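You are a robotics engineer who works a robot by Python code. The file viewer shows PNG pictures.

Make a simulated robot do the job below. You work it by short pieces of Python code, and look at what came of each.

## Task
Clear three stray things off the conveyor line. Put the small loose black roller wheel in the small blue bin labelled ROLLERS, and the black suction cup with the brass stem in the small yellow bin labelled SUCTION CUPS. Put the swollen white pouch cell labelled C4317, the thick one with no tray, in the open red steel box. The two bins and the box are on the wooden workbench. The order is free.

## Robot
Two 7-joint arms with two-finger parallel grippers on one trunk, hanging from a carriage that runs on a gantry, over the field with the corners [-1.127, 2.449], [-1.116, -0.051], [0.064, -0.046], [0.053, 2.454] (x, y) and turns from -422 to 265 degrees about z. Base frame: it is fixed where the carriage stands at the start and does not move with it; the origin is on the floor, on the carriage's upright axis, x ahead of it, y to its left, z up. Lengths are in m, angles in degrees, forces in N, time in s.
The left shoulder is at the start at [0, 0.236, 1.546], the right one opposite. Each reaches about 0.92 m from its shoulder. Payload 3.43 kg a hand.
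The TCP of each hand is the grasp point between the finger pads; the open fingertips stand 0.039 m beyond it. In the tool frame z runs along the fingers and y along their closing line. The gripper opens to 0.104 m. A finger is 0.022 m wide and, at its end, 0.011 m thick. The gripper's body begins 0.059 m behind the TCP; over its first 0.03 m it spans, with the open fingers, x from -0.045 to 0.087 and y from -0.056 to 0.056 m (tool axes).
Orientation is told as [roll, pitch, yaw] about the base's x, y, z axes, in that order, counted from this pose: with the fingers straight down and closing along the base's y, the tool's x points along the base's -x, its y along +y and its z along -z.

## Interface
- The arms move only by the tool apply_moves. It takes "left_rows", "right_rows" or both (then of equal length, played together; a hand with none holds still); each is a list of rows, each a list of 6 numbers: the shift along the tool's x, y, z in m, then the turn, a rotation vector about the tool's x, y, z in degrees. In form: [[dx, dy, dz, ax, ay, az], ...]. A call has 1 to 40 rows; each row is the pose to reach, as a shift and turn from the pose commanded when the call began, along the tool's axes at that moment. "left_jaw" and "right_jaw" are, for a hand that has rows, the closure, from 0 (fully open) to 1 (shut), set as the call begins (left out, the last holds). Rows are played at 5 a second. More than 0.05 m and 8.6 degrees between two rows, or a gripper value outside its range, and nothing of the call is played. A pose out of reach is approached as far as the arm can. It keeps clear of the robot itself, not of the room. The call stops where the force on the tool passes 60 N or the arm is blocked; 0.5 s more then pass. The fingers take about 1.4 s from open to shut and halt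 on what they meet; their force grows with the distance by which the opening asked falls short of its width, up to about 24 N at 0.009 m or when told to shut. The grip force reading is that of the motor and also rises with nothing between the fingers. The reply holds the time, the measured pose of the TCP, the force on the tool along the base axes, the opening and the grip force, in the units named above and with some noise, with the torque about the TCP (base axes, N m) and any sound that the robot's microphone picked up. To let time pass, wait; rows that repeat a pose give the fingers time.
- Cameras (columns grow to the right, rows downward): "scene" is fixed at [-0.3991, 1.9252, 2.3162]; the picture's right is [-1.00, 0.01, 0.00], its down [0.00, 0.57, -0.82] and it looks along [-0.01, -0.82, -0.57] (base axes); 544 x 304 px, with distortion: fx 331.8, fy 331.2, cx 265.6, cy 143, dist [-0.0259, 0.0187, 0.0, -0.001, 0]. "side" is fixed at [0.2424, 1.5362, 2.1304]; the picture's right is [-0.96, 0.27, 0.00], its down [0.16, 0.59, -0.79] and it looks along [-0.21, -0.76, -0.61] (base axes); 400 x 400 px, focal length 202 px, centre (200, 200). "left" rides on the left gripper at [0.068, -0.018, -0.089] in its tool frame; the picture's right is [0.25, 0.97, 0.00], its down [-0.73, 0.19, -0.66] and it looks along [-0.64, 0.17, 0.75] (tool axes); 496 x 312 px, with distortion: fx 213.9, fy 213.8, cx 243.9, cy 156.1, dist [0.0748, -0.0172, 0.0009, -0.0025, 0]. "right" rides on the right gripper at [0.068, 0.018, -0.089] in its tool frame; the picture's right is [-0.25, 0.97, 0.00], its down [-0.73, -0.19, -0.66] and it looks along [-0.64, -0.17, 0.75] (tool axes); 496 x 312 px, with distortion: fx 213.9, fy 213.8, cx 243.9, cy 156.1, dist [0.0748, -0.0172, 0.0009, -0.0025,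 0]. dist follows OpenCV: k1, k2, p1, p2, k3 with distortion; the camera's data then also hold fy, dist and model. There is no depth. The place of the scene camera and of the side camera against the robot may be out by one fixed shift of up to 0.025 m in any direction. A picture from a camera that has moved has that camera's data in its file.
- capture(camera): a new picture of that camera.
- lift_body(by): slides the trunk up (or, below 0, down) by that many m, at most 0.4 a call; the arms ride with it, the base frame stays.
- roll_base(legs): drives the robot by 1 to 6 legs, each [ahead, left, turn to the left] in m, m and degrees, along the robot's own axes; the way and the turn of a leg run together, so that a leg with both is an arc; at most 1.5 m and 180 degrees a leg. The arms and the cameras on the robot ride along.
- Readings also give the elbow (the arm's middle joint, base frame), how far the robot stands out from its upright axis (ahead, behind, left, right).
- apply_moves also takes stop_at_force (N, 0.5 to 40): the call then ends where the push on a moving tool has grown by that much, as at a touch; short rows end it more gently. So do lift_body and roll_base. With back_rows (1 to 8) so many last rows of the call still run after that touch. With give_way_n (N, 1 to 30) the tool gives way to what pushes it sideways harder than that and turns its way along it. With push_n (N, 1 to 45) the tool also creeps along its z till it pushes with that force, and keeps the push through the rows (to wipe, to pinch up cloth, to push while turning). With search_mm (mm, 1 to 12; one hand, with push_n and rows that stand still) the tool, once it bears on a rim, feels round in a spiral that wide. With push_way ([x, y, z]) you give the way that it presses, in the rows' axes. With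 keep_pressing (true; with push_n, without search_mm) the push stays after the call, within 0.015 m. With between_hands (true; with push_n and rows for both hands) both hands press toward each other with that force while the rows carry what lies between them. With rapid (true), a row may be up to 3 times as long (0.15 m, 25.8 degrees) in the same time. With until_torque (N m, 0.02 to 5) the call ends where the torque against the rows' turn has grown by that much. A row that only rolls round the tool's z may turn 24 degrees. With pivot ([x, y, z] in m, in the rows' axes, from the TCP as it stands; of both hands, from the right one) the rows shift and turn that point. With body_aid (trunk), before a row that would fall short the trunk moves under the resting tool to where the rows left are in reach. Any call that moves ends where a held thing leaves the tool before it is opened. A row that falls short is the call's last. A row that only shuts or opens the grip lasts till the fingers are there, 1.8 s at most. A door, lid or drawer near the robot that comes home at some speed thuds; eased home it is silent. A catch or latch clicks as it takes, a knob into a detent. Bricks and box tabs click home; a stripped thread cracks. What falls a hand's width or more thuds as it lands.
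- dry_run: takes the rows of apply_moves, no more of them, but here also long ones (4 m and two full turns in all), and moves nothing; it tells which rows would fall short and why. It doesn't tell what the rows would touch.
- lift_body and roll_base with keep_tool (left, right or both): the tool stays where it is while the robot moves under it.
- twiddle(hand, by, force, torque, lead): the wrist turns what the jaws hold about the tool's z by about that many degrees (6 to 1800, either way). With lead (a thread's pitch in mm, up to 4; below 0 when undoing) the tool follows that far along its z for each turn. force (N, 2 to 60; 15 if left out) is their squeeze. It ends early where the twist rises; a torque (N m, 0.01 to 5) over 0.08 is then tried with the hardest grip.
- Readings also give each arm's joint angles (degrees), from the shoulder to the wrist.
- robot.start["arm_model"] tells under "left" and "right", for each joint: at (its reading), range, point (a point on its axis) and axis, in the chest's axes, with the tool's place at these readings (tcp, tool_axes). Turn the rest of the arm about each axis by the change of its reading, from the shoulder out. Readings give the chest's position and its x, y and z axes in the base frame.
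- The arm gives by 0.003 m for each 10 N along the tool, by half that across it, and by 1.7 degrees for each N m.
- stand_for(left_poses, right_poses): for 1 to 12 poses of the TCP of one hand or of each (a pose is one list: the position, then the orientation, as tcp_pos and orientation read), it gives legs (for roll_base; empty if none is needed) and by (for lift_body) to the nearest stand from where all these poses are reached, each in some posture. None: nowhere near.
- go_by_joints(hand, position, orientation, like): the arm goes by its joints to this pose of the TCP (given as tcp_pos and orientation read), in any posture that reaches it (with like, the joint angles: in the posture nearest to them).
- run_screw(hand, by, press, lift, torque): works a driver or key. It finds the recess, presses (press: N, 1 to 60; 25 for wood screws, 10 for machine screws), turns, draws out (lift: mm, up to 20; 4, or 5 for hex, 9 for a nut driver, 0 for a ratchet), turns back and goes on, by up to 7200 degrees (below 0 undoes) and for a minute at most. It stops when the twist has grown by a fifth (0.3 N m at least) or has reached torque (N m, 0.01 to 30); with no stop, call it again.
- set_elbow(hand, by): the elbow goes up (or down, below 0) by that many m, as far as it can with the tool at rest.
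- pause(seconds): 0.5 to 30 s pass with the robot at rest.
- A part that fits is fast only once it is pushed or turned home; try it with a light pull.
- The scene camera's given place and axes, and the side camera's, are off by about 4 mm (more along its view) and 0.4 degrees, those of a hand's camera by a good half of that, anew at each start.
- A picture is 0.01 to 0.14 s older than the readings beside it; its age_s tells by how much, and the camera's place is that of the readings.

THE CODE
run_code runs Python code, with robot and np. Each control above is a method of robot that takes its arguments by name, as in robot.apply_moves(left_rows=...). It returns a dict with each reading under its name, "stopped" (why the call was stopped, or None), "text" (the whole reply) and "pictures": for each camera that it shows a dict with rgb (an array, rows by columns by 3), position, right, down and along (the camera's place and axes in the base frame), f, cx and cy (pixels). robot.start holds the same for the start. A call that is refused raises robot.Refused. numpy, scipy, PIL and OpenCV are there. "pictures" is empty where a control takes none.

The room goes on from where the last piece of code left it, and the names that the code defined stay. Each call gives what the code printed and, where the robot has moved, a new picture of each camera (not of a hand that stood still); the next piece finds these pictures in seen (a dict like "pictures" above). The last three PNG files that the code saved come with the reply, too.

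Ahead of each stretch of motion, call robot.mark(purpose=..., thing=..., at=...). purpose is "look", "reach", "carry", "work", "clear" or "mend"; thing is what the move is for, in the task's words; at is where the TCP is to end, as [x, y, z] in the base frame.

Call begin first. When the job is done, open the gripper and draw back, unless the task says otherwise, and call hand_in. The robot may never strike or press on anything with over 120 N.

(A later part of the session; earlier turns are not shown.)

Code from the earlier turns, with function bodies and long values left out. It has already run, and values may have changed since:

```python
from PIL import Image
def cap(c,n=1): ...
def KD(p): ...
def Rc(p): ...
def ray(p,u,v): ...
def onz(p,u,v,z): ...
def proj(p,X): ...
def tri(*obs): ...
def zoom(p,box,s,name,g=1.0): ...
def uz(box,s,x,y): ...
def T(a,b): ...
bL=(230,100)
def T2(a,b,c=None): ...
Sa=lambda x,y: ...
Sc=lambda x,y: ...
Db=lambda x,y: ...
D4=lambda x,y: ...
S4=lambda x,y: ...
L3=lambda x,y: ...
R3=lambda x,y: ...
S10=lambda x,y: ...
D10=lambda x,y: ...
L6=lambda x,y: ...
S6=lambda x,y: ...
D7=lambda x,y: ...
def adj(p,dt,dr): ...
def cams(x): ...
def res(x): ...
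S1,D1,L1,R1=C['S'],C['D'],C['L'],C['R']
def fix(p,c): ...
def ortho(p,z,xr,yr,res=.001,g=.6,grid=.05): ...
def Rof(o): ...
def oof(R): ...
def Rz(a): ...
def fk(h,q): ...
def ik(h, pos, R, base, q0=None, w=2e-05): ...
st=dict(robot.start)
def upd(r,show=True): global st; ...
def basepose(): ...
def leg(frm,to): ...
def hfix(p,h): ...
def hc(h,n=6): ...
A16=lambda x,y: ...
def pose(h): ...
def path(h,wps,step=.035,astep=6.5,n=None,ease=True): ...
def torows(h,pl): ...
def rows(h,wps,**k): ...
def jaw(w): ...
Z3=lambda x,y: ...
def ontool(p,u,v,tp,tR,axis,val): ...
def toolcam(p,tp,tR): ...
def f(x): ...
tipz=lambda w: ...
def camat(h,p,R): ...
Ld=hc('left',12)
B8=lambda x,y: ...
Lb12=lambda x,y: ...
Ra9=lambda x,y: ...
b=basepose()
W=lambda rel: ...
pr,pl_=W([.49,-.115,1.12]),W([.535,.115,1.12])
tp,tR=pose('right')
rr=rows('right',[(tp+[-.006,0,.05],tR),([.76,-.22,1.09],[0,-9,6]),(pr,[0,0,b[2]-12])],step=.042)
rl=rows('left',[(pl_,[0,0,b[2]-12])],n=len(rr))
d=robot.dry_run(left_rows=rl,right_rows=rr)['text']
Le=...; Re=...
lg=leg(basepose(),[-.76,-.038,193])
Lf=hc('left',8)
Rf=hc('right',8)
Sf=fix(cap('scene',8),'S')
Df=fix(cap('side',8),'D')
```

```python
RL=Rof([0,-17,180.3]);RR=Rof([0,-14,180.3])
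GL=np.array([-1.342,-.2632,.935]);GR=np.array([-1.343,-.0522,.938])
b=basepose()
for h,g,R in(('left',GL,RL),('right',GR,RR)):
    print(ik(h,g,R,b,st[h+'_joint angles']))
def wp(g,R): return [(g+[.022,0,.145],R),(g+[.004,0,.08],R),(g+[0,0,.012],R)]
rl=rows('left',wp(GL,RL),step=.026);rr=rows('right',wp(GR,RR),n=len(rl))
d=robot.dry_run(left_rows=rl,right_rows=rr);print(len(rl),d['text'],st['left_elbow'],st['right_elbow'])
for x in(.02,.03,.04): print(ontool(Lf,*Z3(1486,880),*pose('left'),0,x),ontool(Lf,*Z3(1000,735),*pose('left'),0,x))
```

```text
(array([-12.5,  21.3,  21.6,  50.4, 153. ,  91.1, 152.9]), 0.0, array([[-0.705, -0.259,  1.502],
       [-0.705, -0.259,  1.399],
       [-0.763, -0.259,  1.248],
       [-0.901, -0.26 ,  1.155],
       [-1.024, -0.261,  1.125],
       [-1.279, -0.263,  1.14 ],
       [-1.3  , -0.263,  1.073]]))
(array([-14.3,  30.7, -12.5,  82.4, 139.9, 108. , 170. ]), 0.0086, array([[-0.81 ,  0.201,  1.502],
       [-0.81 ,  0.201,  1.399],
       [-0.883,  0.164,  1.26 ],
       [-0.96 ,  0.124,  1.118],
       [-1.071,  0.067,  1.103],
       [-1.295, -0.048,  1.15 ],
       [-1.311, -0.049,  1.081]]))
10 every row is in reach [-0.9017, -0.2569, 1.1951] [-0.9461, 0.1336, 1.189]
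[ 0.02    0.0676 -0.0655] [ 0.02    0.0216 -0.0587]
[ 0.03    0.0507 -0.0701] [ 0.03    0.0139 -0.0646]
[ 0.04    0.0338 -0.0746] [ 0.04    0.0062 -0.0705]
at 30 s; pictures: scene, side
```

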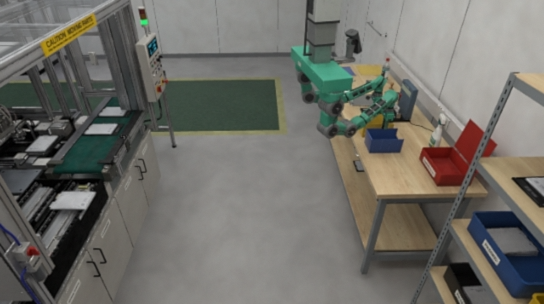

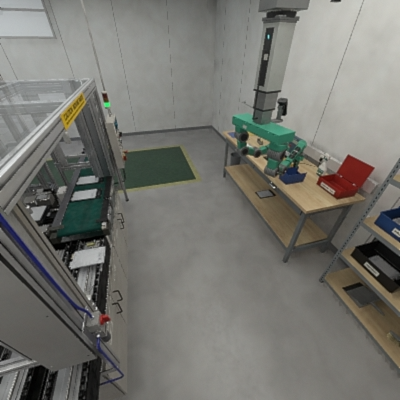

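```python
for t in(14,10,6,3):
    for yw in(180.3,184,187):
        print(t,yw,ik('right',GR,Rof([0,-t,yw]),b,st['right_joint angles'])[:2])
```

```text
14 180.3 (array([-14.3,  30.7, -12.5,  82.4, 139.9, 108. , 170. ]), 0.0086)
14 184 (array([-14.5,  21.3,   5.2,  73. , 141.4, 105. , 170. ]), 0.0002)
14 187 (array([-14.3,   9.2,  33.2,  53.4, 144.6,  99.4, 169.7]), 0.0)
10 180.3 (array([-14. ,  32.1, -10.9,  78.3, 139.9, 110.6, 170. ]), 0.0019)
10 184 (array([-13.9,  13.8,  29.7,  51.9, 143.4, 104.3, 170. ]), 0.0)
10 187 (array([-13.7,  12.9,  31.9,  50.3, 144.2, 103.5, 167.2]), 0.0)
6 180.3 (array([-13.5,  21.8,  17.7,  56.9, 141.5, 110.7, 170. ]), 0.0001)
6 184 (array([-13.3,  17. ,  30. ,  47.2, 143.4, 107.6, 167.9]), 0.0)
6 187 (array([-13.2,  16.8,  30.2,  47.2, 143.8, 107.4, 164.8]), 0.0)
3 180.3 (array([-13. ,  20.3,  28.2,  44.8, 143. , 110.3, 169.9]), 0.0)
3 184 (array([-12.9,  20.1,  28.4,  44.7, 143.3, 110.2, 166.2]), 0.0)
3 187 (array([-12.9,  20. ,  28.6,  44.7, 143.4, 110.1, 163.2]), 0.0)
at 30 s; pictures: none, as the robot has not moved
```

```python
RR=Rof([0,-6,183]);GR=np.array([-1.338,-.0528,.940])
rl=rows('left',wp(GL,RL),step=.024);rr=rows('right',wp(GR,RR),n=len(rl))
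d=robot.dry_run(left_rows=rl,right_rows=rr)['text'];print(d)
if d.startswith('every'):
    robot.mark(purpose='carry',thing='roller wheel and suction cup',at=GR.tolist())
    r=upd(robot.apply_moves(left_rows=rl,right_rows=rr))
    Lg=hc('left',6);Rg_=hc('right',6)
    zoom(Lg,None,2.5,'a.png',.7);zoom(Rg_,None,2.5,'b.png',.7)
```

```text
every row is in reach
stopped: None clock 32.9 base [-0.7553, -0.0301, -167.1] chest [-0.7584, -0.028, 1.3945]
left [-1.342, -0.2634, 0.9471] [0.0, -16.7, -179.6] F [-0.6, 0.0, 0.0] M [0.01, -0.04, -0.03] w 0.0216 g 24.5 q [-12.4, 22.4, 18.9, 55.0, 151.2, 95.3, 151.1]
right [-1.3388, -0.0536, 0.9533] [0.3, -5.9, -177.3] F [-0.5, 0.1, 0.3] M [0.01, -0.02, -0.01] w 0.0339 g 23.9 q [-13.6, 20.0, 20.7, 58.2, 140.0, 114.4, 165.7]
{"left joints allow a turn about the tool's z of": [320.0, -20.0], "right joints allow a turn about the tool's z of": [0.0, -340.0]}
at 33 s; pictures: scene, right, left, side, a.png, b.png
```

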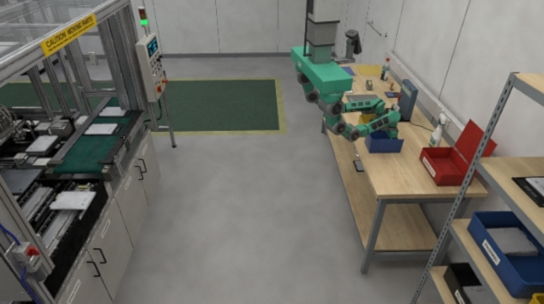

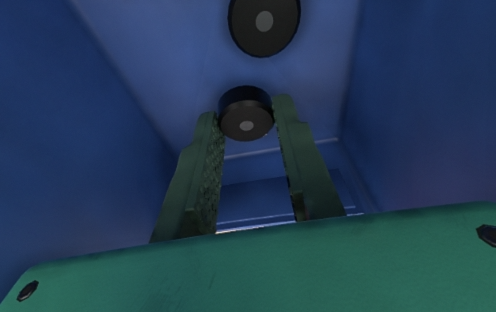

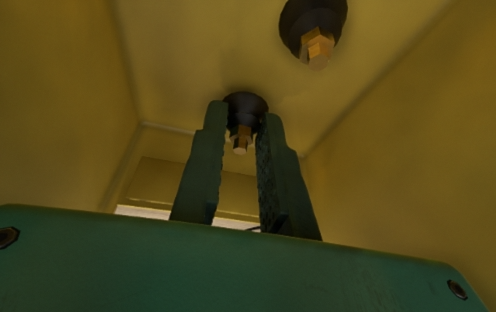

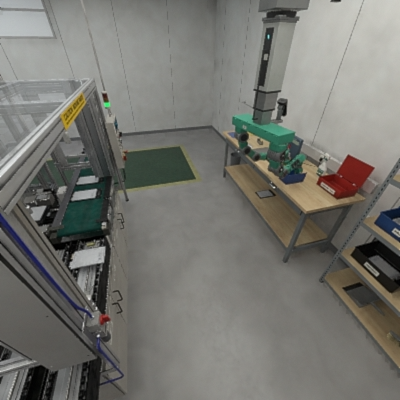

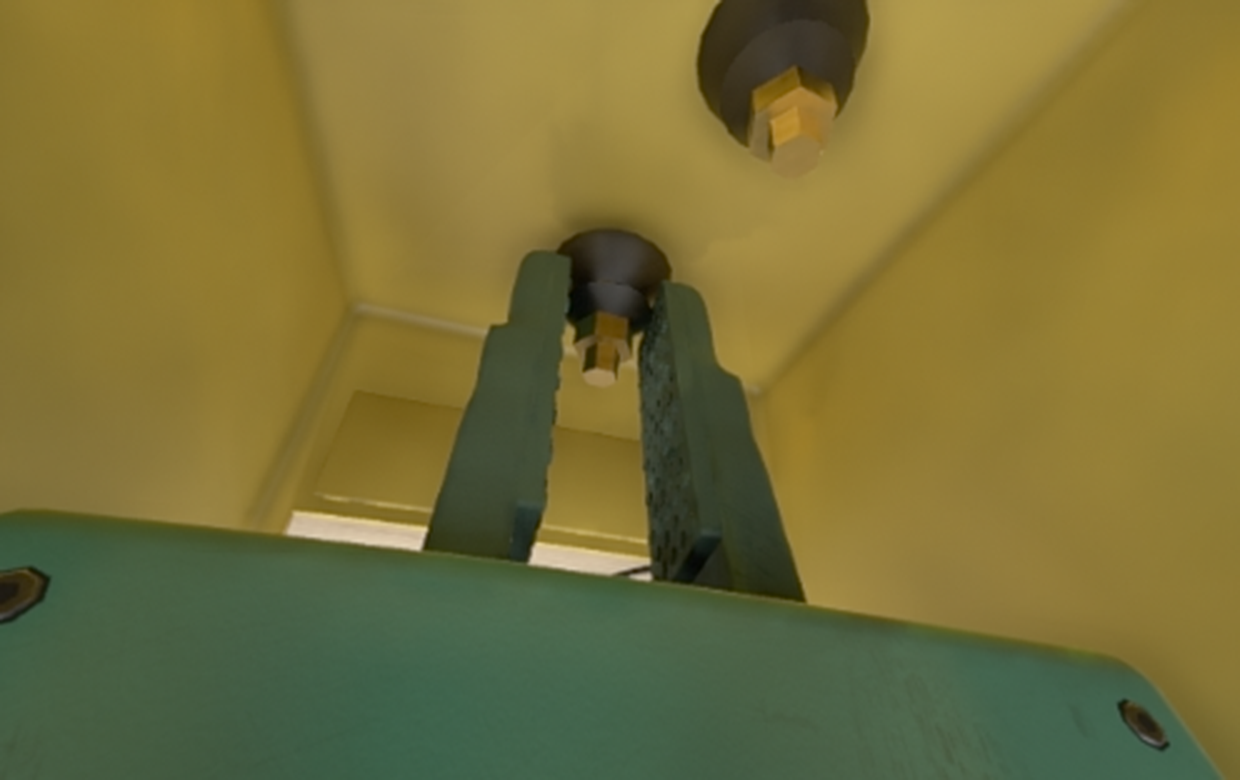

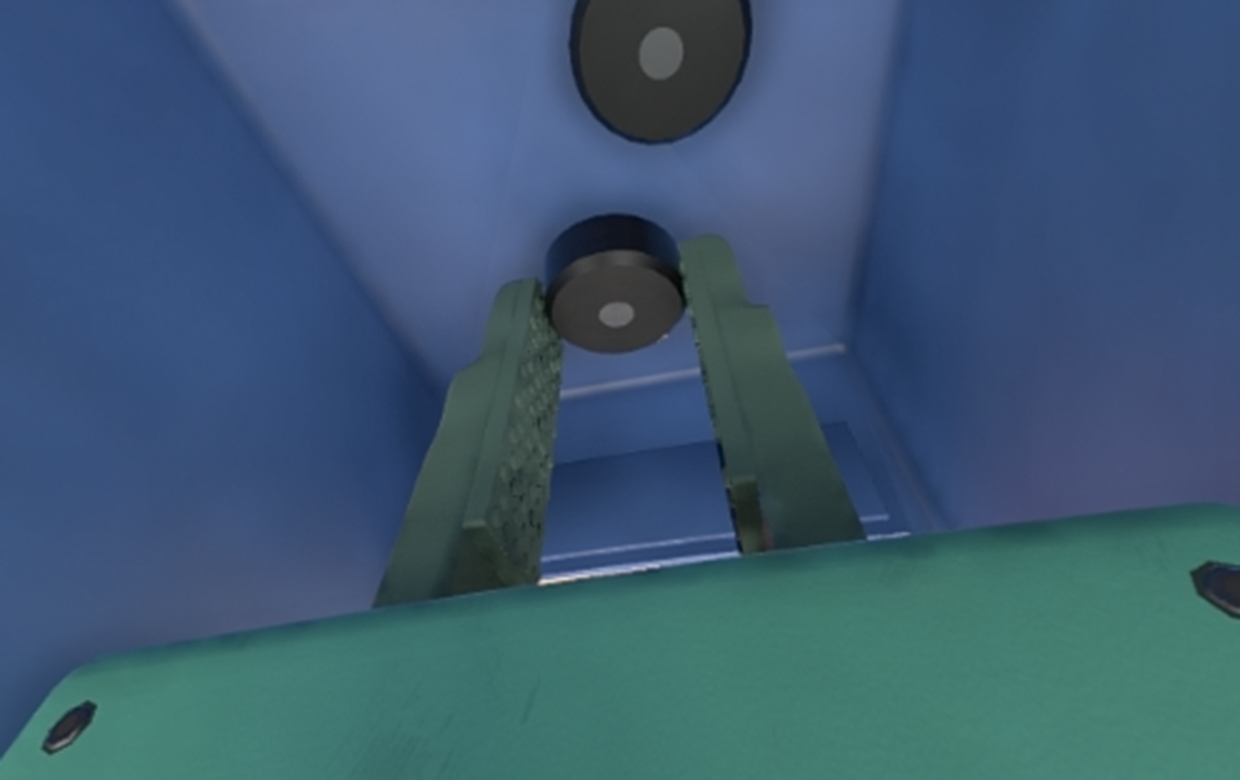

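```python
Z25=lambda x,y:uz((0,0),2.5,x,y)
print(tri((Lg,*Z25(355,306)),(Lf,*Z3(548,370))),tri((Rg_,*Z25(845,348)),(Rf,*Z3(970,346))),tri((Lg,*Z25(797,155)),(Lf,*Z3(752,255))))
def dn(h,dz,n):
    p,R=pose(h);return rows(h,[(p+[0,0,-dz],R)],n=n,ease=False)
r=upd(robot.apply_moves(left_rows=dn('left',.014,5),right_rows=dn('right',.0155,5),stop_at_force=2.5))
```

```text
(array([-1.3918, -0.1951,  0.9069]), [0.0002, 0.0002]) (array([-1.3904, -0.1187,  0.9106]), [0.0002, 0.0002]) (array([-1.2887, -0.2786,  0.9416]), [0.0009, 0.0009])
stopped: stopped in row 5 (left hand): the force on the tool changed by as much as was asked; the commanded pose now lies on the row's line, as far along as the tool got clock 34.6 base [-0.7553, -0.0301, -167.1] chest [-0.7584, -0.0279, 1.3945]
left [-1.3416, -0.2629, 0.9356] [-0.1, -16.7, -179.6] F [-0.7, 0.5, 0.3] M [0.0, 0.05, -0.01] w 0.0216 g 24.4 q [-12.4, 22.8, 17.9, 54.1, 152.1, 93.3, 151.9]
right [-1.3383, -0.0523, 0.9408] [0.3, -5.9, -177.3] F [0.2, 0.4, 0.0] M [0.0, 0.01, 0.01] w 0.0339 g 23.9 q [-13.6, 20.0, 19.6, 57.8, 141.2, 112.3, 166.8]
{"left joints allow a turn about the tool's z of": [320.0, -20.0], "right joints allow a turn about the tool's z of": [0.0, -340.0], 'stopped in row 5 (left hand)': "the force on the tool changed by as much as was asked; the commanded pose now lies on the row's line, as far along as the tool got"}
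at 35 s; pictures: scene, right, left, side
```

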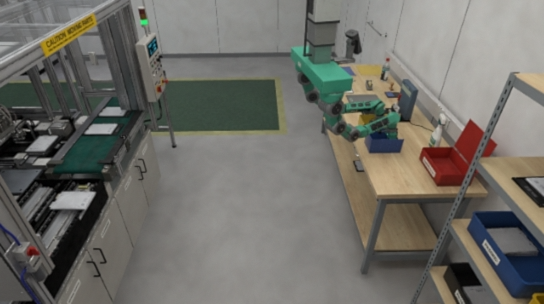

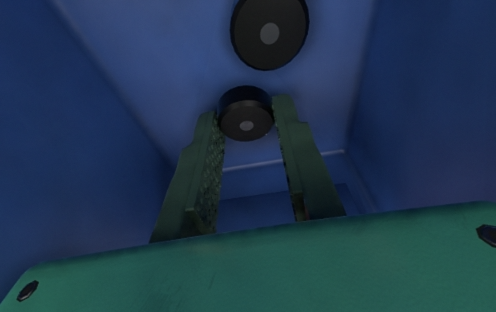

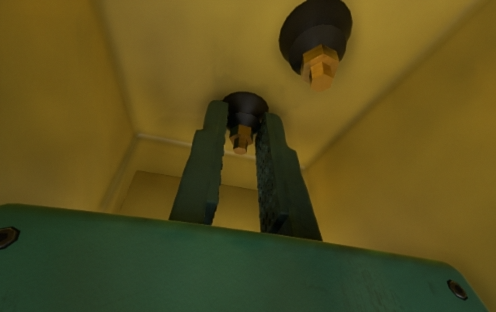

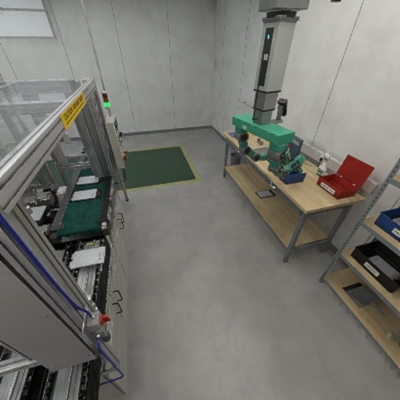

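```python
robot.mark(purpose='clear',thing='roller wheel and suction cup',at=[-1.30,-.052,1.11])
r=upd(robot.apply_moves(left_rows=[[0]*6],right_rows=[[0]*6],left_jaw=jaw(.039),right_jaw=jaw(.05)))
zoom(Re,(320,110,496,225),8,'a.png',.55);zoom(Le,(85,110,265,230),8,'b.png',.55)
Image.fromarray(np.vstack([np.hstack([ortho(p,.89,(.6,.96),(.26,.72),.0007) for p in ps]) for ps in((Ld,Le),(Re,L1))])).save('c.png')
```

```text
stopped: None clock 35.4 base [-0.7553, -0.0301, -167.1] chest [-0.7584, -0.0279, 1.3945]
left [-1.3415, -0.2629, 0.9355] [-0.1, -16.7, -179.6] F [0.6, 0.3, 0.3] M [0.01, -0.03, -0.02] w 0.039 g 0.0 q [-12.4, 22.8, 17.9, 54.1, 152.1, 93.2, 151.9]
right [-1.3383, -0.0523, 0.9408] [0.3, -5.9, -177.3] F [0.3, -0.3, 0.3] M [-0.01, -0.01, -0.03] w 0.0494 g 0.1 q [-13.6, 20.0, 19.6, 57.8, 141.2, 112.2, 166.8]
{'left_mean force': [-0.35, -0.18, 0.32], 'right_mean force': [-0.06, -0.07, -0.25], "left joints allow a turn about the tool's z of": [320.0, -20.0], "right joints allow a turn about the tool's z of": [0.0, -340.0]}
at 35 s; pictures: scene, right, left, side, a.png, b.png, c.png
```

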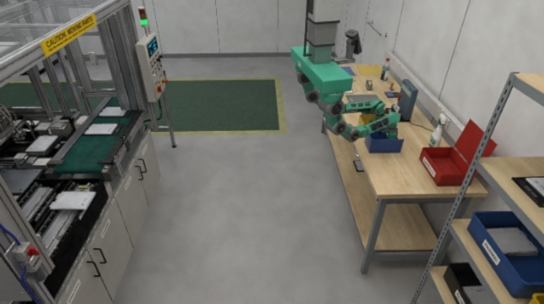

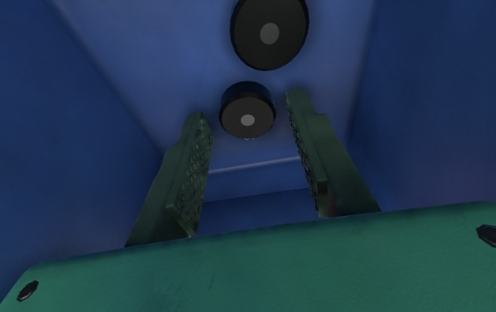

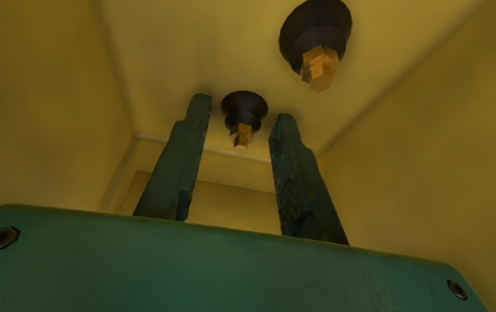

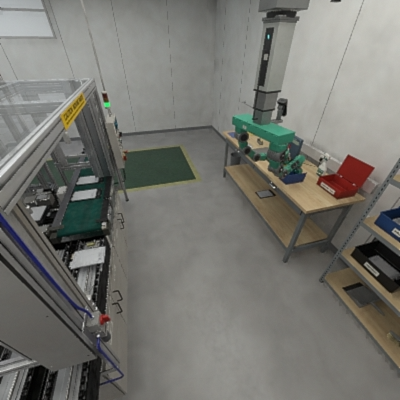

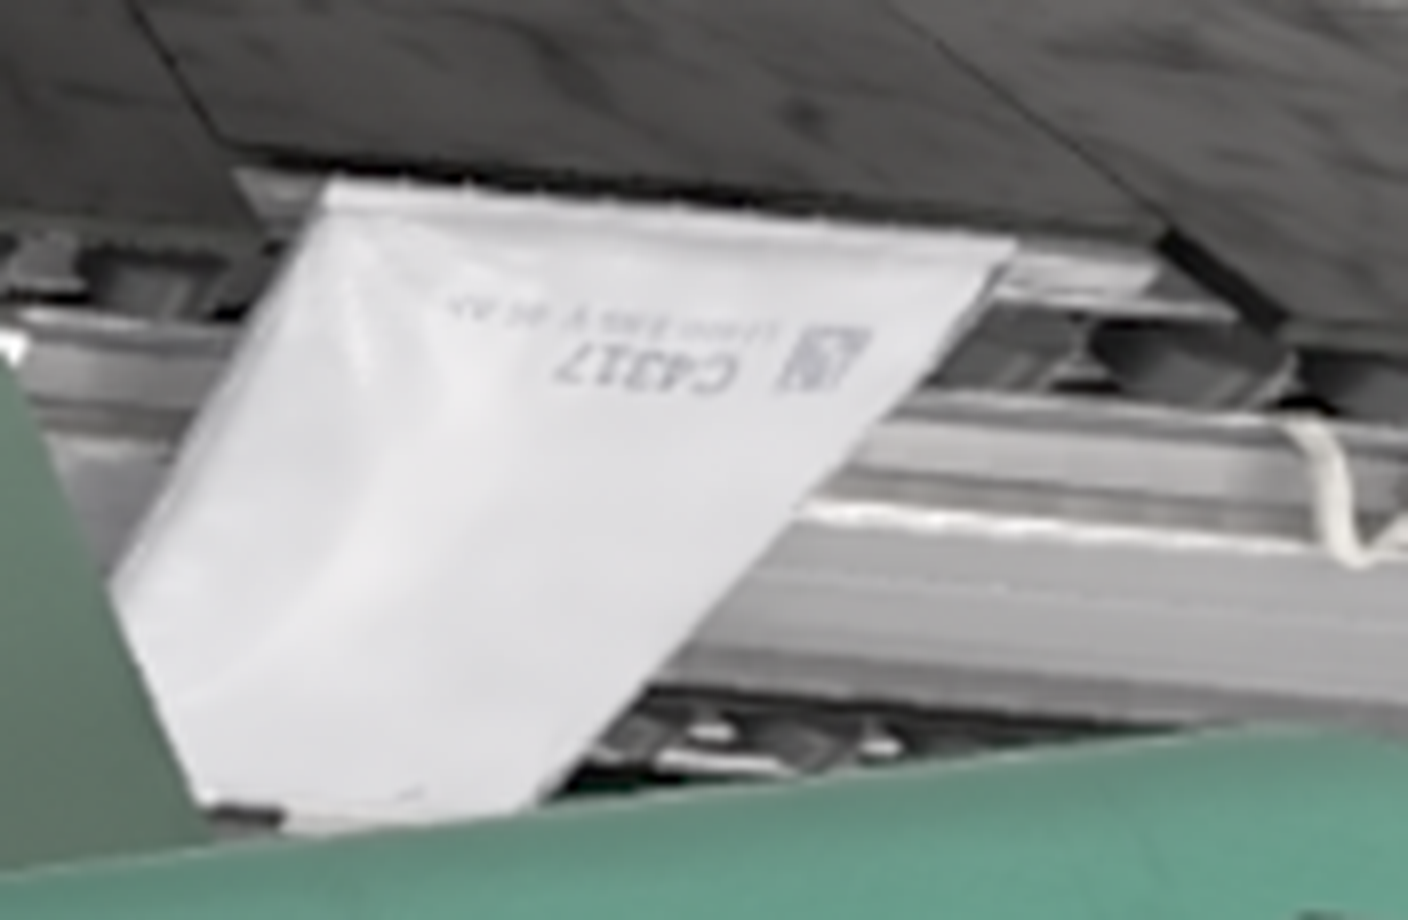

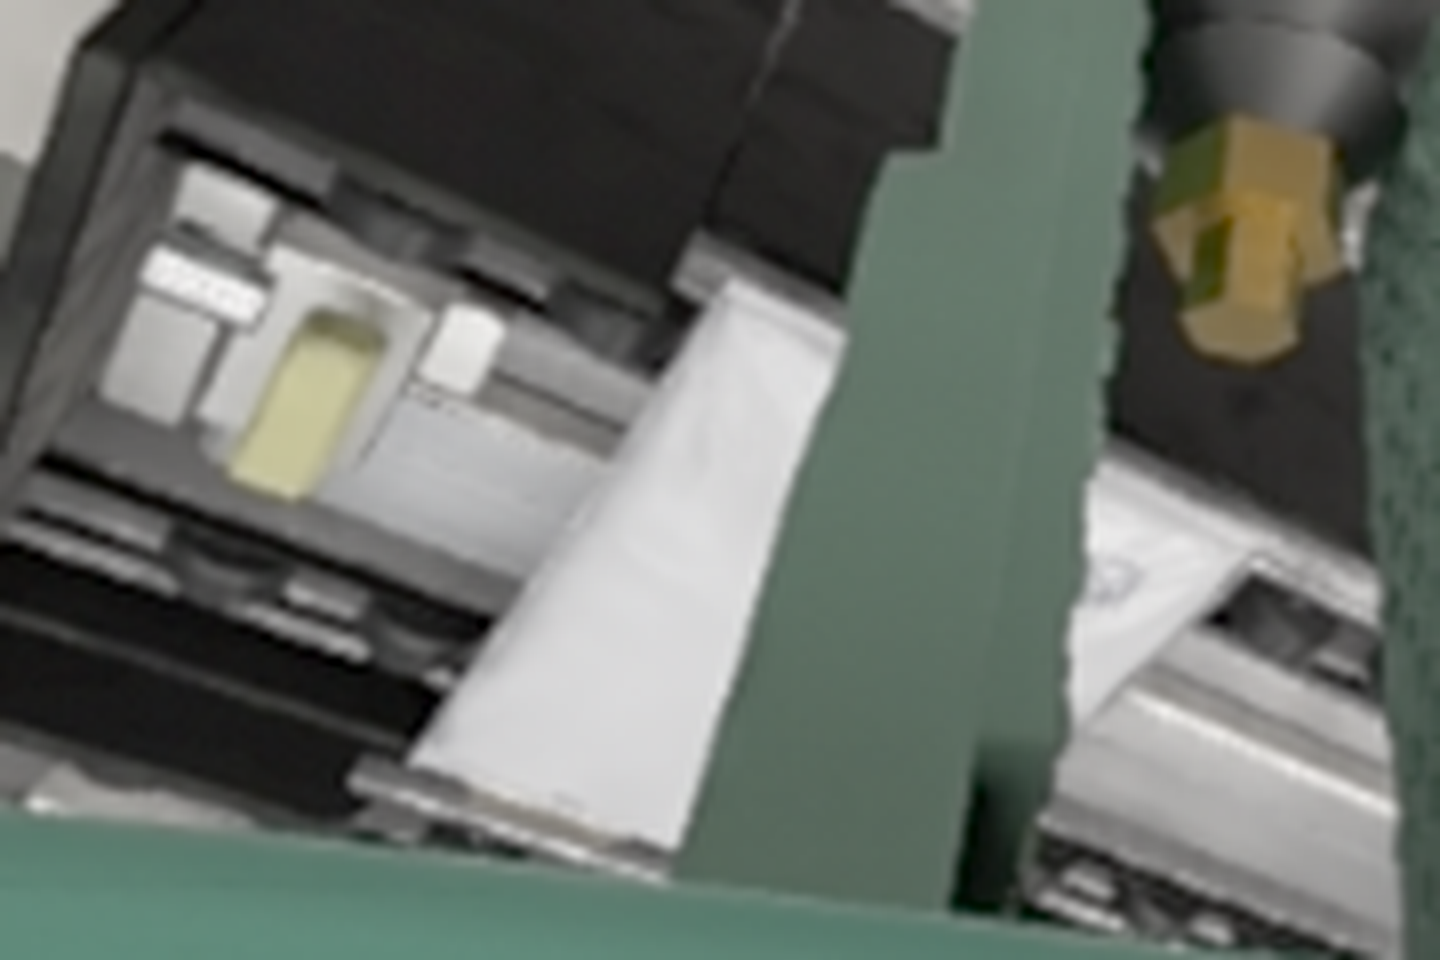

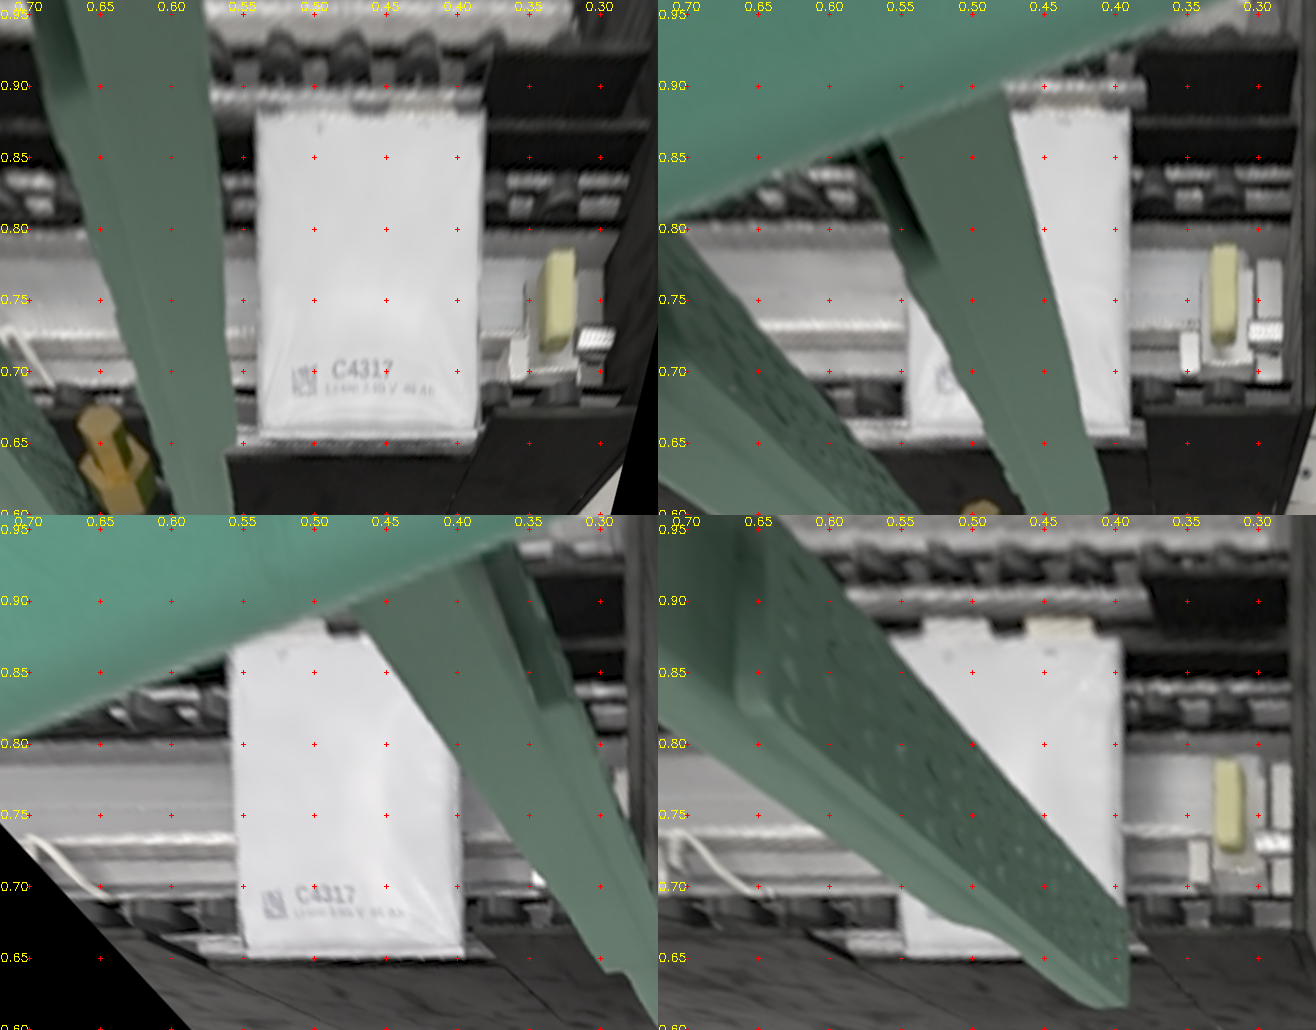

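```python
d7=lambda x,y:(Ld,*uz((10,50),7,x,y));r8=lambda x,y:(Re,*uz((320,110),8,x,y));e8=lambda x,y:(Le,*uz((85,110),8,x,y));l6=lambda x,y:(L1,*uz(bL,6,x,y));l7=lambda x,y:(L1,*uz((330,110),7,x,y))
for n,o in [('front -y',(d7(568,308),r8(330,183),e8(730,280))),('front +y',(d7(1243,553),r8(1017,240),e8(1262,545),l6(895,258))),('back -y',(d7(578,850),e8(408,765),l6(303,560))),
('qr',(d7(1092,603),r8(825,360),e8(1105,580))),('7',(d7(853,552),r8(570,365))),('C',(d7(995,597),r8(718,378))),('plus',(d7(962,920),r8(410,795),l6(548,587))),('minus',(e8(567,797),l6(405,568))),
('lip front -y',(r8(232,168),e8(700,232))),('lip back -y',(d7(537,320),r8(262,215),e8(672,285))),('lip +y',(r8(1160,265),l7(452,258))),('lip +y2',(r8(1160,237),l7(455,243))),('wall top +y',(r8(1285,322),l7(512,300))),
('blk1',(d7(400,385),e8(448,303),l6(305,253))),('blk3',(d7(472,478),e8(472,395),l6(312,315))),('yel',(d7(290,590),e8(230,475),l6(187,402))),('yel2',(d7(372,600),e8(295,500),l6(222,408))),
('cable low',(r8(1360,562),l7(585,497))),('cable hi',(r8(1290,425),l7(520,385))),('back lip',(d7(565,910),e8(352,778),l6(240,600))),('tab',(d7(700,880),e8(520,812),l6(375,588))),('tab2',(r8(283,825),l6(472,608))),
('roller gap',(d7(452,345),e8(550,290))),('beam end',(d7(432,487),e8(408,395))),('beam end2',(d7(437,570),e8(358,470))),('far roller',(d7(360,680),e8(228,570),l6(165,468)))]:
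    print(n,tri(*o))
# lines along y: intersect in x-z from views
def xz(*obs):
    A=[];b=[]
    for o in obs:
        p,d=ray(*o);p=Rz(-.25)@p;d=Rz(-.25)@d;n=np.array([d[2],-d[0]]);n/=np.linalg.norm(n);A.append(n);b.append(n@p[[0,2]])
    x=np.linalg.lstsq(np.array(A),np.array(b),rcond=None)[0];return x,np.array(A)@x-b
print('beam front edge',xz(d7(520,503),e8(540,440),r8(900,515),l6(340,335)))
print('beam back edge',xz(d7(520,632),e8(450,552),r8(850,655),l6(300,430)))
print([p['position'] for p in(Ld,Le,Re,L1)])
```

```text
front -y (array([0.6477, 0.3896, 0.898 ]), [0.0009, 0.0007, 0.0015])
front +y (array([0.6477, 0.5383, 0.898 ]), [0.0004, 0.0021, 0.0021, 0.0002])
back -y (array([0.854 , 0.389 , 0.9075]), [0.0007, 0.0014, 0.0013])
qr (array([0.6742, 0.5078, 0.9085]), [0.0011, 0.0006, 0.0016])
7 (array([0.6795, 0.4537, 0.9111]), [0.0001, 0.0001])
C (array([0.6792, 0.4864, 0.9111]), [0.0, 0.0])
plus (array([0.8368, 0.4986, 0.9104]), [0.0009, 0.0007, 0.0011])
minus (array([0.8377, 0.429 , 0.9138]), [0.0007, 0.0007])
lip front -y (array([0.6573, 0.3802, 0.8786]), [0.0002, 0.0002])
lip back -y (array([0.6592, 0.381 , 0.8944]), [0.0019, 0.0009, 0.0024])
lip +y (array([0.6634, 0.6029, 0.8727]), [0.0007, 0.0007])
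lip +y2 (array([0.6631, 0.611 , 0.8617]), [0.0002, 0.0002])
wall top +y (array([0.6571, 0.6019, 0.9016]), [0.0002, 0.0002])
blk1 (array([0.715 , 0.3411, 0.8742]), [0.001, 0.0017, 0.0008])
blk3 (array([0.7418, 0.3548, 0.8745]), [0.0017, 0.001, 0.0007])
yel (array([0.791 , 0.3162, 0.8874]), [0.0006, 0.0007, 0.0005])
yel2 (array([0.7926, 0.3321, 0.8844]), [0.0017, 0.0018, 0.0007])
cable low (array([0.7553, 0.7385, 0.8663]), [0.0003, 0.0003])
cable hi (array([0.6938, 0.6434, 0.8909]), [0.0007, 0.0007])
back lip (array([0.9054, 0.3798, 0.8928]), [0.0068, 0.0056, 0.0015])
tab (array([0.8563, 0.4226, 0.9097]), [0.0028, 0.0014, 0.0027])
tab2 (array([0.8703, 0.4812, 0.9009]), [0.0015, 0.0015])
roller gap (array([0.6891, 0.358 , 0.8817]), [0.0018, 0.0018])
beam end (array([0.7574, 0.3418, 0.8683]), [0.0014, 0.0014])
beam end2 (array([0.7923, 0.3399, 0.8682]), [0.0014, 0.0014])
far roller (array([0.8397, 0.3229, 0.8784]), [0.0011, 0.0014, 0.0006])
beam front edge (array([0.7599, 0.8636]), array([-0.0013,  0.0018, -0.0006,  0.0001]))
beam back edge (array([0.8162, 0.8645]), array([-0.0011,  0.0018, -0.001 ,  0.0003]))
[array([0.3667, 0.5258, 1.1895]), array([0.3798, 0.3487, 1.2103]), array([0.4562, 0.1687, 1.2041]), array([0.4427, 0.1809, 1.2744])]
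at 35 s; pictures: none, as the robot has not moved
```

```python
def Rside(az,al,opt=1):
    z=np.array([np.cos(np.radians(al))*np.cos(np.radians(az)),np.cos(np.radians(al))*np.sin(np.radians(az)),-np.sin(np.radians(al))])
    x=opt*np.array([np.sin(np.radians(az)),-np.cos(np.radians(az)),0]);return np.array([x,np.cross(z,x),z]).T
def multi(h,p,R,b):
    out=[]
    for j5 in(-120,0,120):
      for j6 in(-100,100):
        for j7 in(-110,110):
            q,e,pts=ik(h,p,R,b,[0,20,25,55,j5,j6,j7],w=1e-5)
            if e<.002 and not any(np.abs(q-o[0])[4:].max()<25 for o in out): out.append((q,pts[3]))
    return out
for h,bp,bb in(('left',[.05,.55,-35,1.3],[-.9,.48,180,1.39]),('right',[.05,.85,35,1.3],[-.9,.01,180,1.39])):
    for opt in(1,-1):
        print(h,opt)
        print(' pick',multi(h,[.755,.52,.935],Rside(-90,15,opt),bp))
        print(' pl50',multi(h,[-1.62,.245,1.0],Rside(180,50,opt),bb))
        print(' pl77',multi(h,[-1.6,.245,.97],Rside(180,77,opt),bb))
zoom(Ld,(280,60,496,290),5,'a.png',.6);zoom(Le,(300,120,496,290),6,'b.png',.6);zoom(Df,(0,190,150,400),6,'c.png',.7)
```

```text
left 1
 pick [(array([  33.4,   21.7,   21.2,   42.7, -138.3,  105.7,  142.7]), array([0.382, 0.738, 1.057])), (array([  33.4,   24.8,   12.6,   49.6,  108.8, -106.2,   31.2]), array([0.381, 0.738, 1.047]))]
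 pl50 [(array([ -0.1,  22. ,  24.4,  50.5,  18.2, -66.8, 108.4]), array([-1.104,  0.244,  1.156])), (array([  -0.1,   25.6,   15.3,   57.5,  161.1,   68.6, -108.7]), array([-1.104,  0.244,  1.146]))]
 pl77 [(array([ -0.1,  46.5,  15.1,  25.6,  25.9, -88.3, 116. ]), array([-1.177,  0.244,  1.235])), (array([  -0.1,   49.2,    4.9,   35.3,  152.9,   91.2, -117. ]), array([-1.175,  0.245,  1.22 ]))]
left -1
 pick [(array([  33.4,   23.9,   15. ,   47.8, -138.5,  106.1,  -36.4]), array([0.381, 0.738, 1.05 ])), (array([  33.4,   23.6,   15.7,   47.2,  108.7, -106. , -149.3]), array([0.382, 0.738, 1.051]))]
 pl50 [(array([ -0.1,  21.5,  26. ,  49.2,  18.1, -66.5, -71.8]), array([-1.104,  0.244,  1.158])), (array([ -0.1,  25.2,  16.3,  56.7, 161.2,  68.4,  71.3]), array([-1.104,  0.244,  1.147]))]
 pl77 [(array([ -0.1,  46.3,  16.9,  23.4,  25.6, -87.5, -64.3]), array([-1.178,  0.244,  1.239])), (array([ -0.1,  49. ,   5.9,  34.4, 153. ,  91. ,  63.1]), array([-1.176,  0.244,  1.221]))]
right 1
 pick [(array([  28. ,   26.6,   10.7,   49.4,  -34.7, -118.1,   44.9]), array([0.384, 0.681, 1.049])), (array([ 28. ,  26.6,  10.8,  49.4,  65.6, 118.1, 145.2]), array([0.384, 0.681, 1.05 ]))]
 pl50 [(array([ -0.1,  21.5,  26. ,  49.2,  18.1, -66.4, -71.7]), array([-1.104,  0.246,  1.158])), (array([ -0.1,  25.2,  16.3,  56.8, 161.2,  68.4,  71.3]), array([-1.104,  0.246,  1.147]))]
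 pl77 [(array([ -0.1,  46.2,  16.9,  23.4,  25.6, -87.5, -64.3]), array([-1.178,  0.245,  1.239])), (array([ -0.1,  48.9,   5.9,  34.5, 153. ,  91. ,  63.1]), array([-1.176,  0.246,  1.221]))]
right -1
 pick [(array([  28. ,   22.9,   20.9,   41.2,  -34.9, -117.5, -133.9]), array([0.386, 0.681, 1.06 ])), (array([ 28. ,  27.5,   8.4,  51.1,  65.5, 118.3, -35.2]), array([0.384, 0.681, 1.048]))]
 pl50 [(array([ -0.1,  22. ,  24.4,  50.5,  18.2, -66.8, 108.4]), array([-1.104,  0.246,  1.156])), (array([  -0.1,   25.6,   15.3,   57.5,  161.1,   68.6, -108.7]), array([-1.104,  0.246,  1.147]))]
 pl77 [(array([ -0.1,  46.5,  15.1,  25.6,  25.9, -88.3, 116. ]), array([-1.177,  0.246,  1.235])), (array([  -0.1,   49.2,    4.9,   35.3,  152.9,   91.2, -117. ]), array([-1.175,  0.246,  1.22 ]))]
at 35 s; pictures: a.png, b.png, c.png
```

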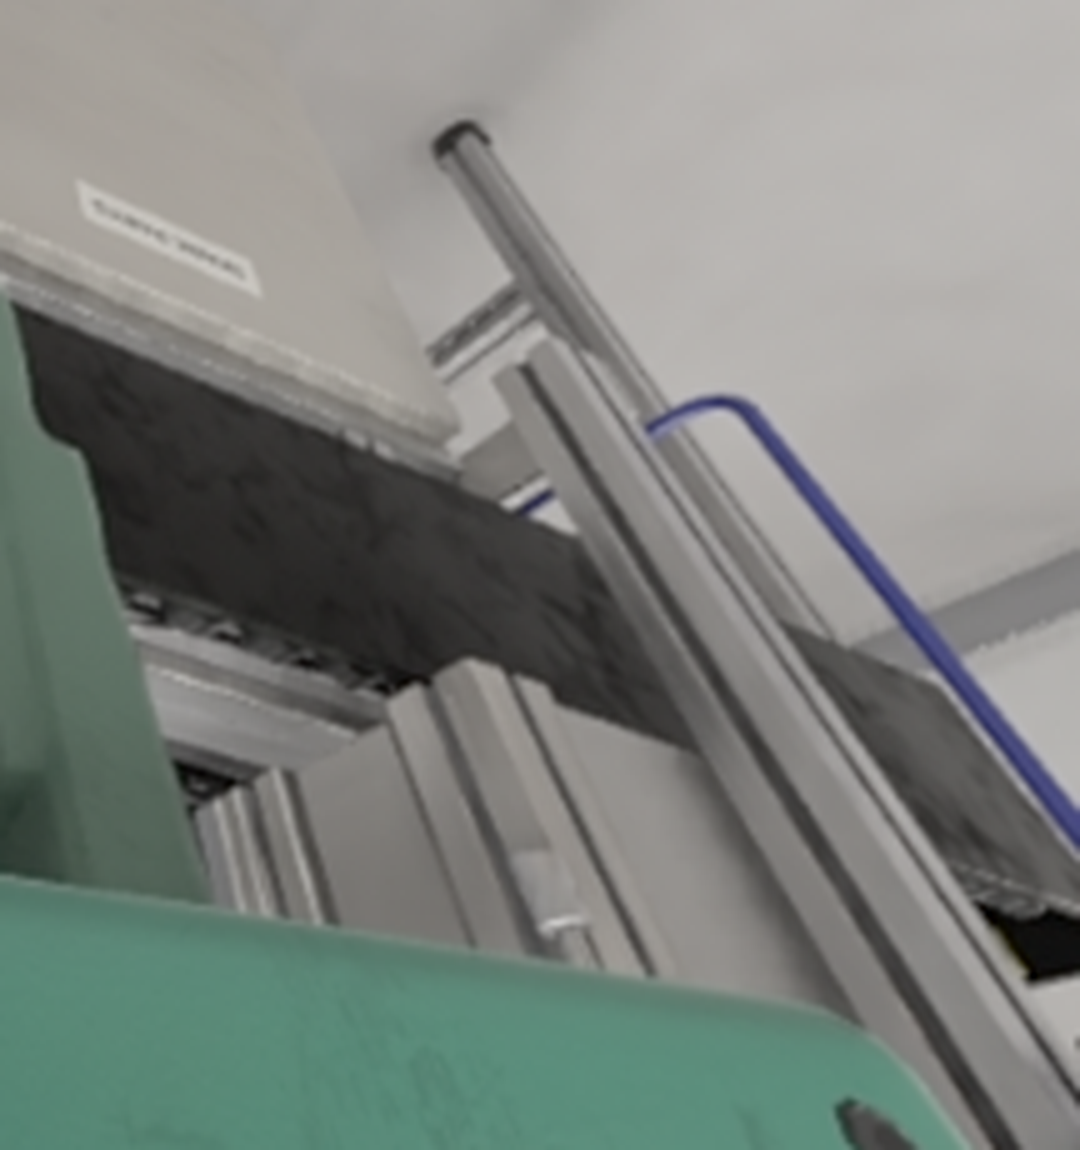

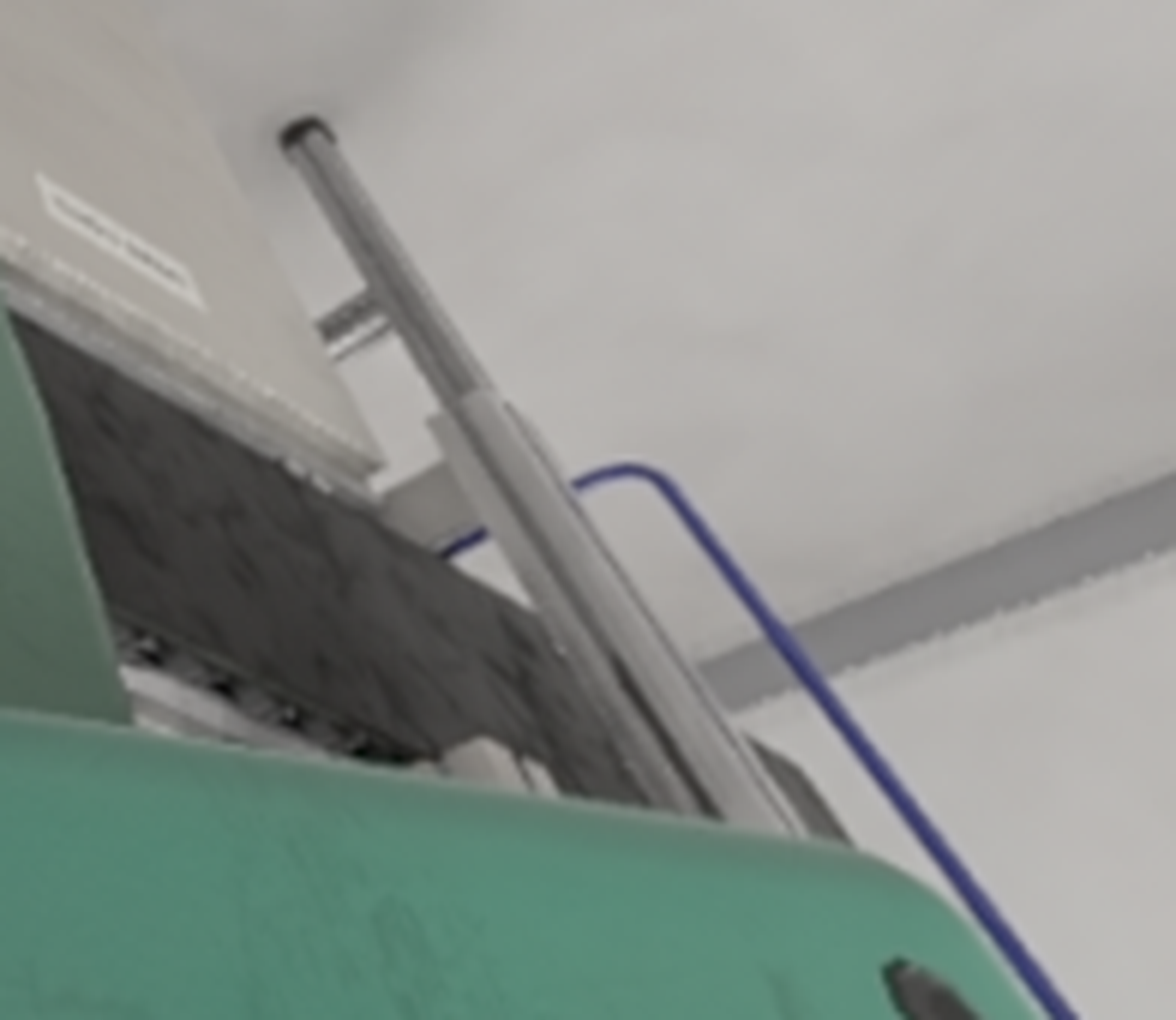

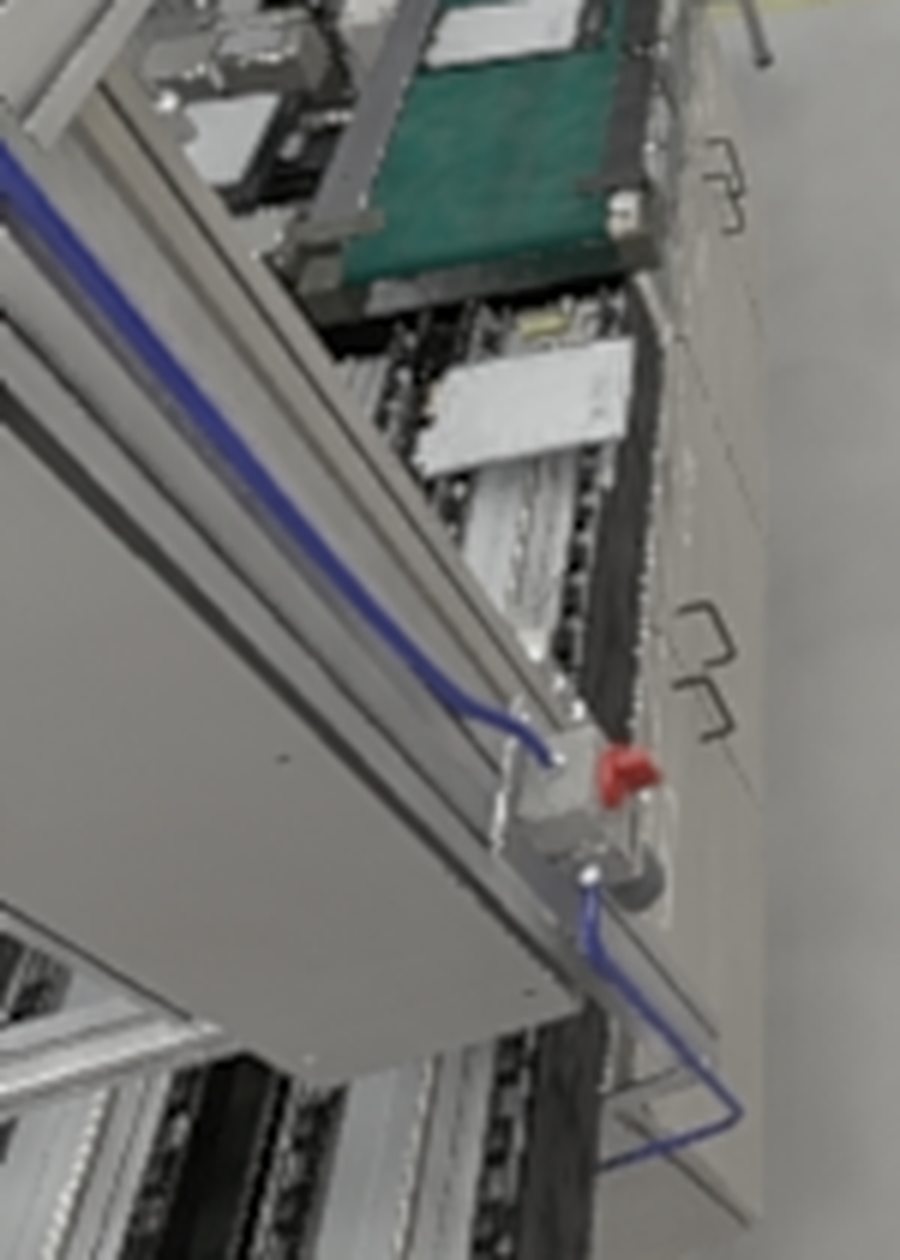

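```python
d5=lambda x,y:(Ld,*uz((280,60),5,x,y));e6=lambda x,y:(Le,*uz((300,120),6,x,y))
print('door post',tri(d5(470,660),e6(483,737)),tri(d5(470,660),e6(483,737),(S1,*S4(222,1068)[1])))
print('post',tri(d5(493,378),e6(428,420)),tri(d5(555,335),e6(490,388)))
print('door inner',tri(d5(195,810),l7(1048,803)))
for z in(.93,.96,1.0): print([onz(*d5(*q),z).round(3) for q in[(195,810),(275,767),(387,700),(432,675),(470,660),(545,680)]])
print('hose',tri(d5(735,402),e6(645,470)))
print('red knob',tri((S1,*S4(130,1003)[1]),(D1,*D4(420,1075)[1])))
print('spray',tri((S1,*S6(733,380)[1]),(D1,*D7(782,266)[1])))
zoom(Sf,(410,112,505,195),13,'a.png',.7);zoom(Df,(310,148,382,206),17,'b.png',.7);zoom(Rf,(55,170,255,265),7,'c.png',.7)
```

```text
door post (array([0.6126, 0.9487, 0.9255]), [0.0006, 0.0006]) (array([0.6104, 0.9482, 0.9244]), [0.0018, 0.003, 0.0048])
post (array([0.6051, 1.0777, 0.6911]), [0.0008, 0.0008]) (array([0.5663, 1.0782, 0.6923]), [0.0013, 0.0013])
door inner (array([0.8296, 0.9908, 0.9042]), [0.0052, 0.0052])
[array([0.779, 0.941, 0.93 ]), array([0.721, 0.942, 0.93 ]), array([0.648, 0.938, 0.93 ]), array([0.624, 0.937, 0.93 ]), array([0.608, 0.941, 0.93 ]), array([0.604, 0.98 , 0.93 ])]
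[array([0.732, 0.893, 0.96 ]), array([0.68 , 0.893, 0.96 ]), array([0.616, 0.89 , 0.96 ]), array([0.594, 0.89 , 0.96 ]), array([0.58 , 0.893, 0.96 ]), array([0.576, 0.927, 0.96 ])]
[array([0.668, 0.829, 1.   ]), array([0.626, 0.829, 1.   ]), array([0.572, 0.827, 1.   ]), array([0.554, 0.826, 1.   ]), array([0.543, 0.829, 1.   ]), array([0.54 , 0.857, 1.   ])]
hose (array([0.5503, 1.1951, 0.707 ]), [0.0011, 0.0011])
red knob (array([0.4966, 1.1071, 1.2468]), [0.0011, 0.0011])
spray (array([-1.6619, -0.0726,  1.1789]), [0.0004, 0.0004])
at 35 s; pictures: a.png, b.png, c.png
```

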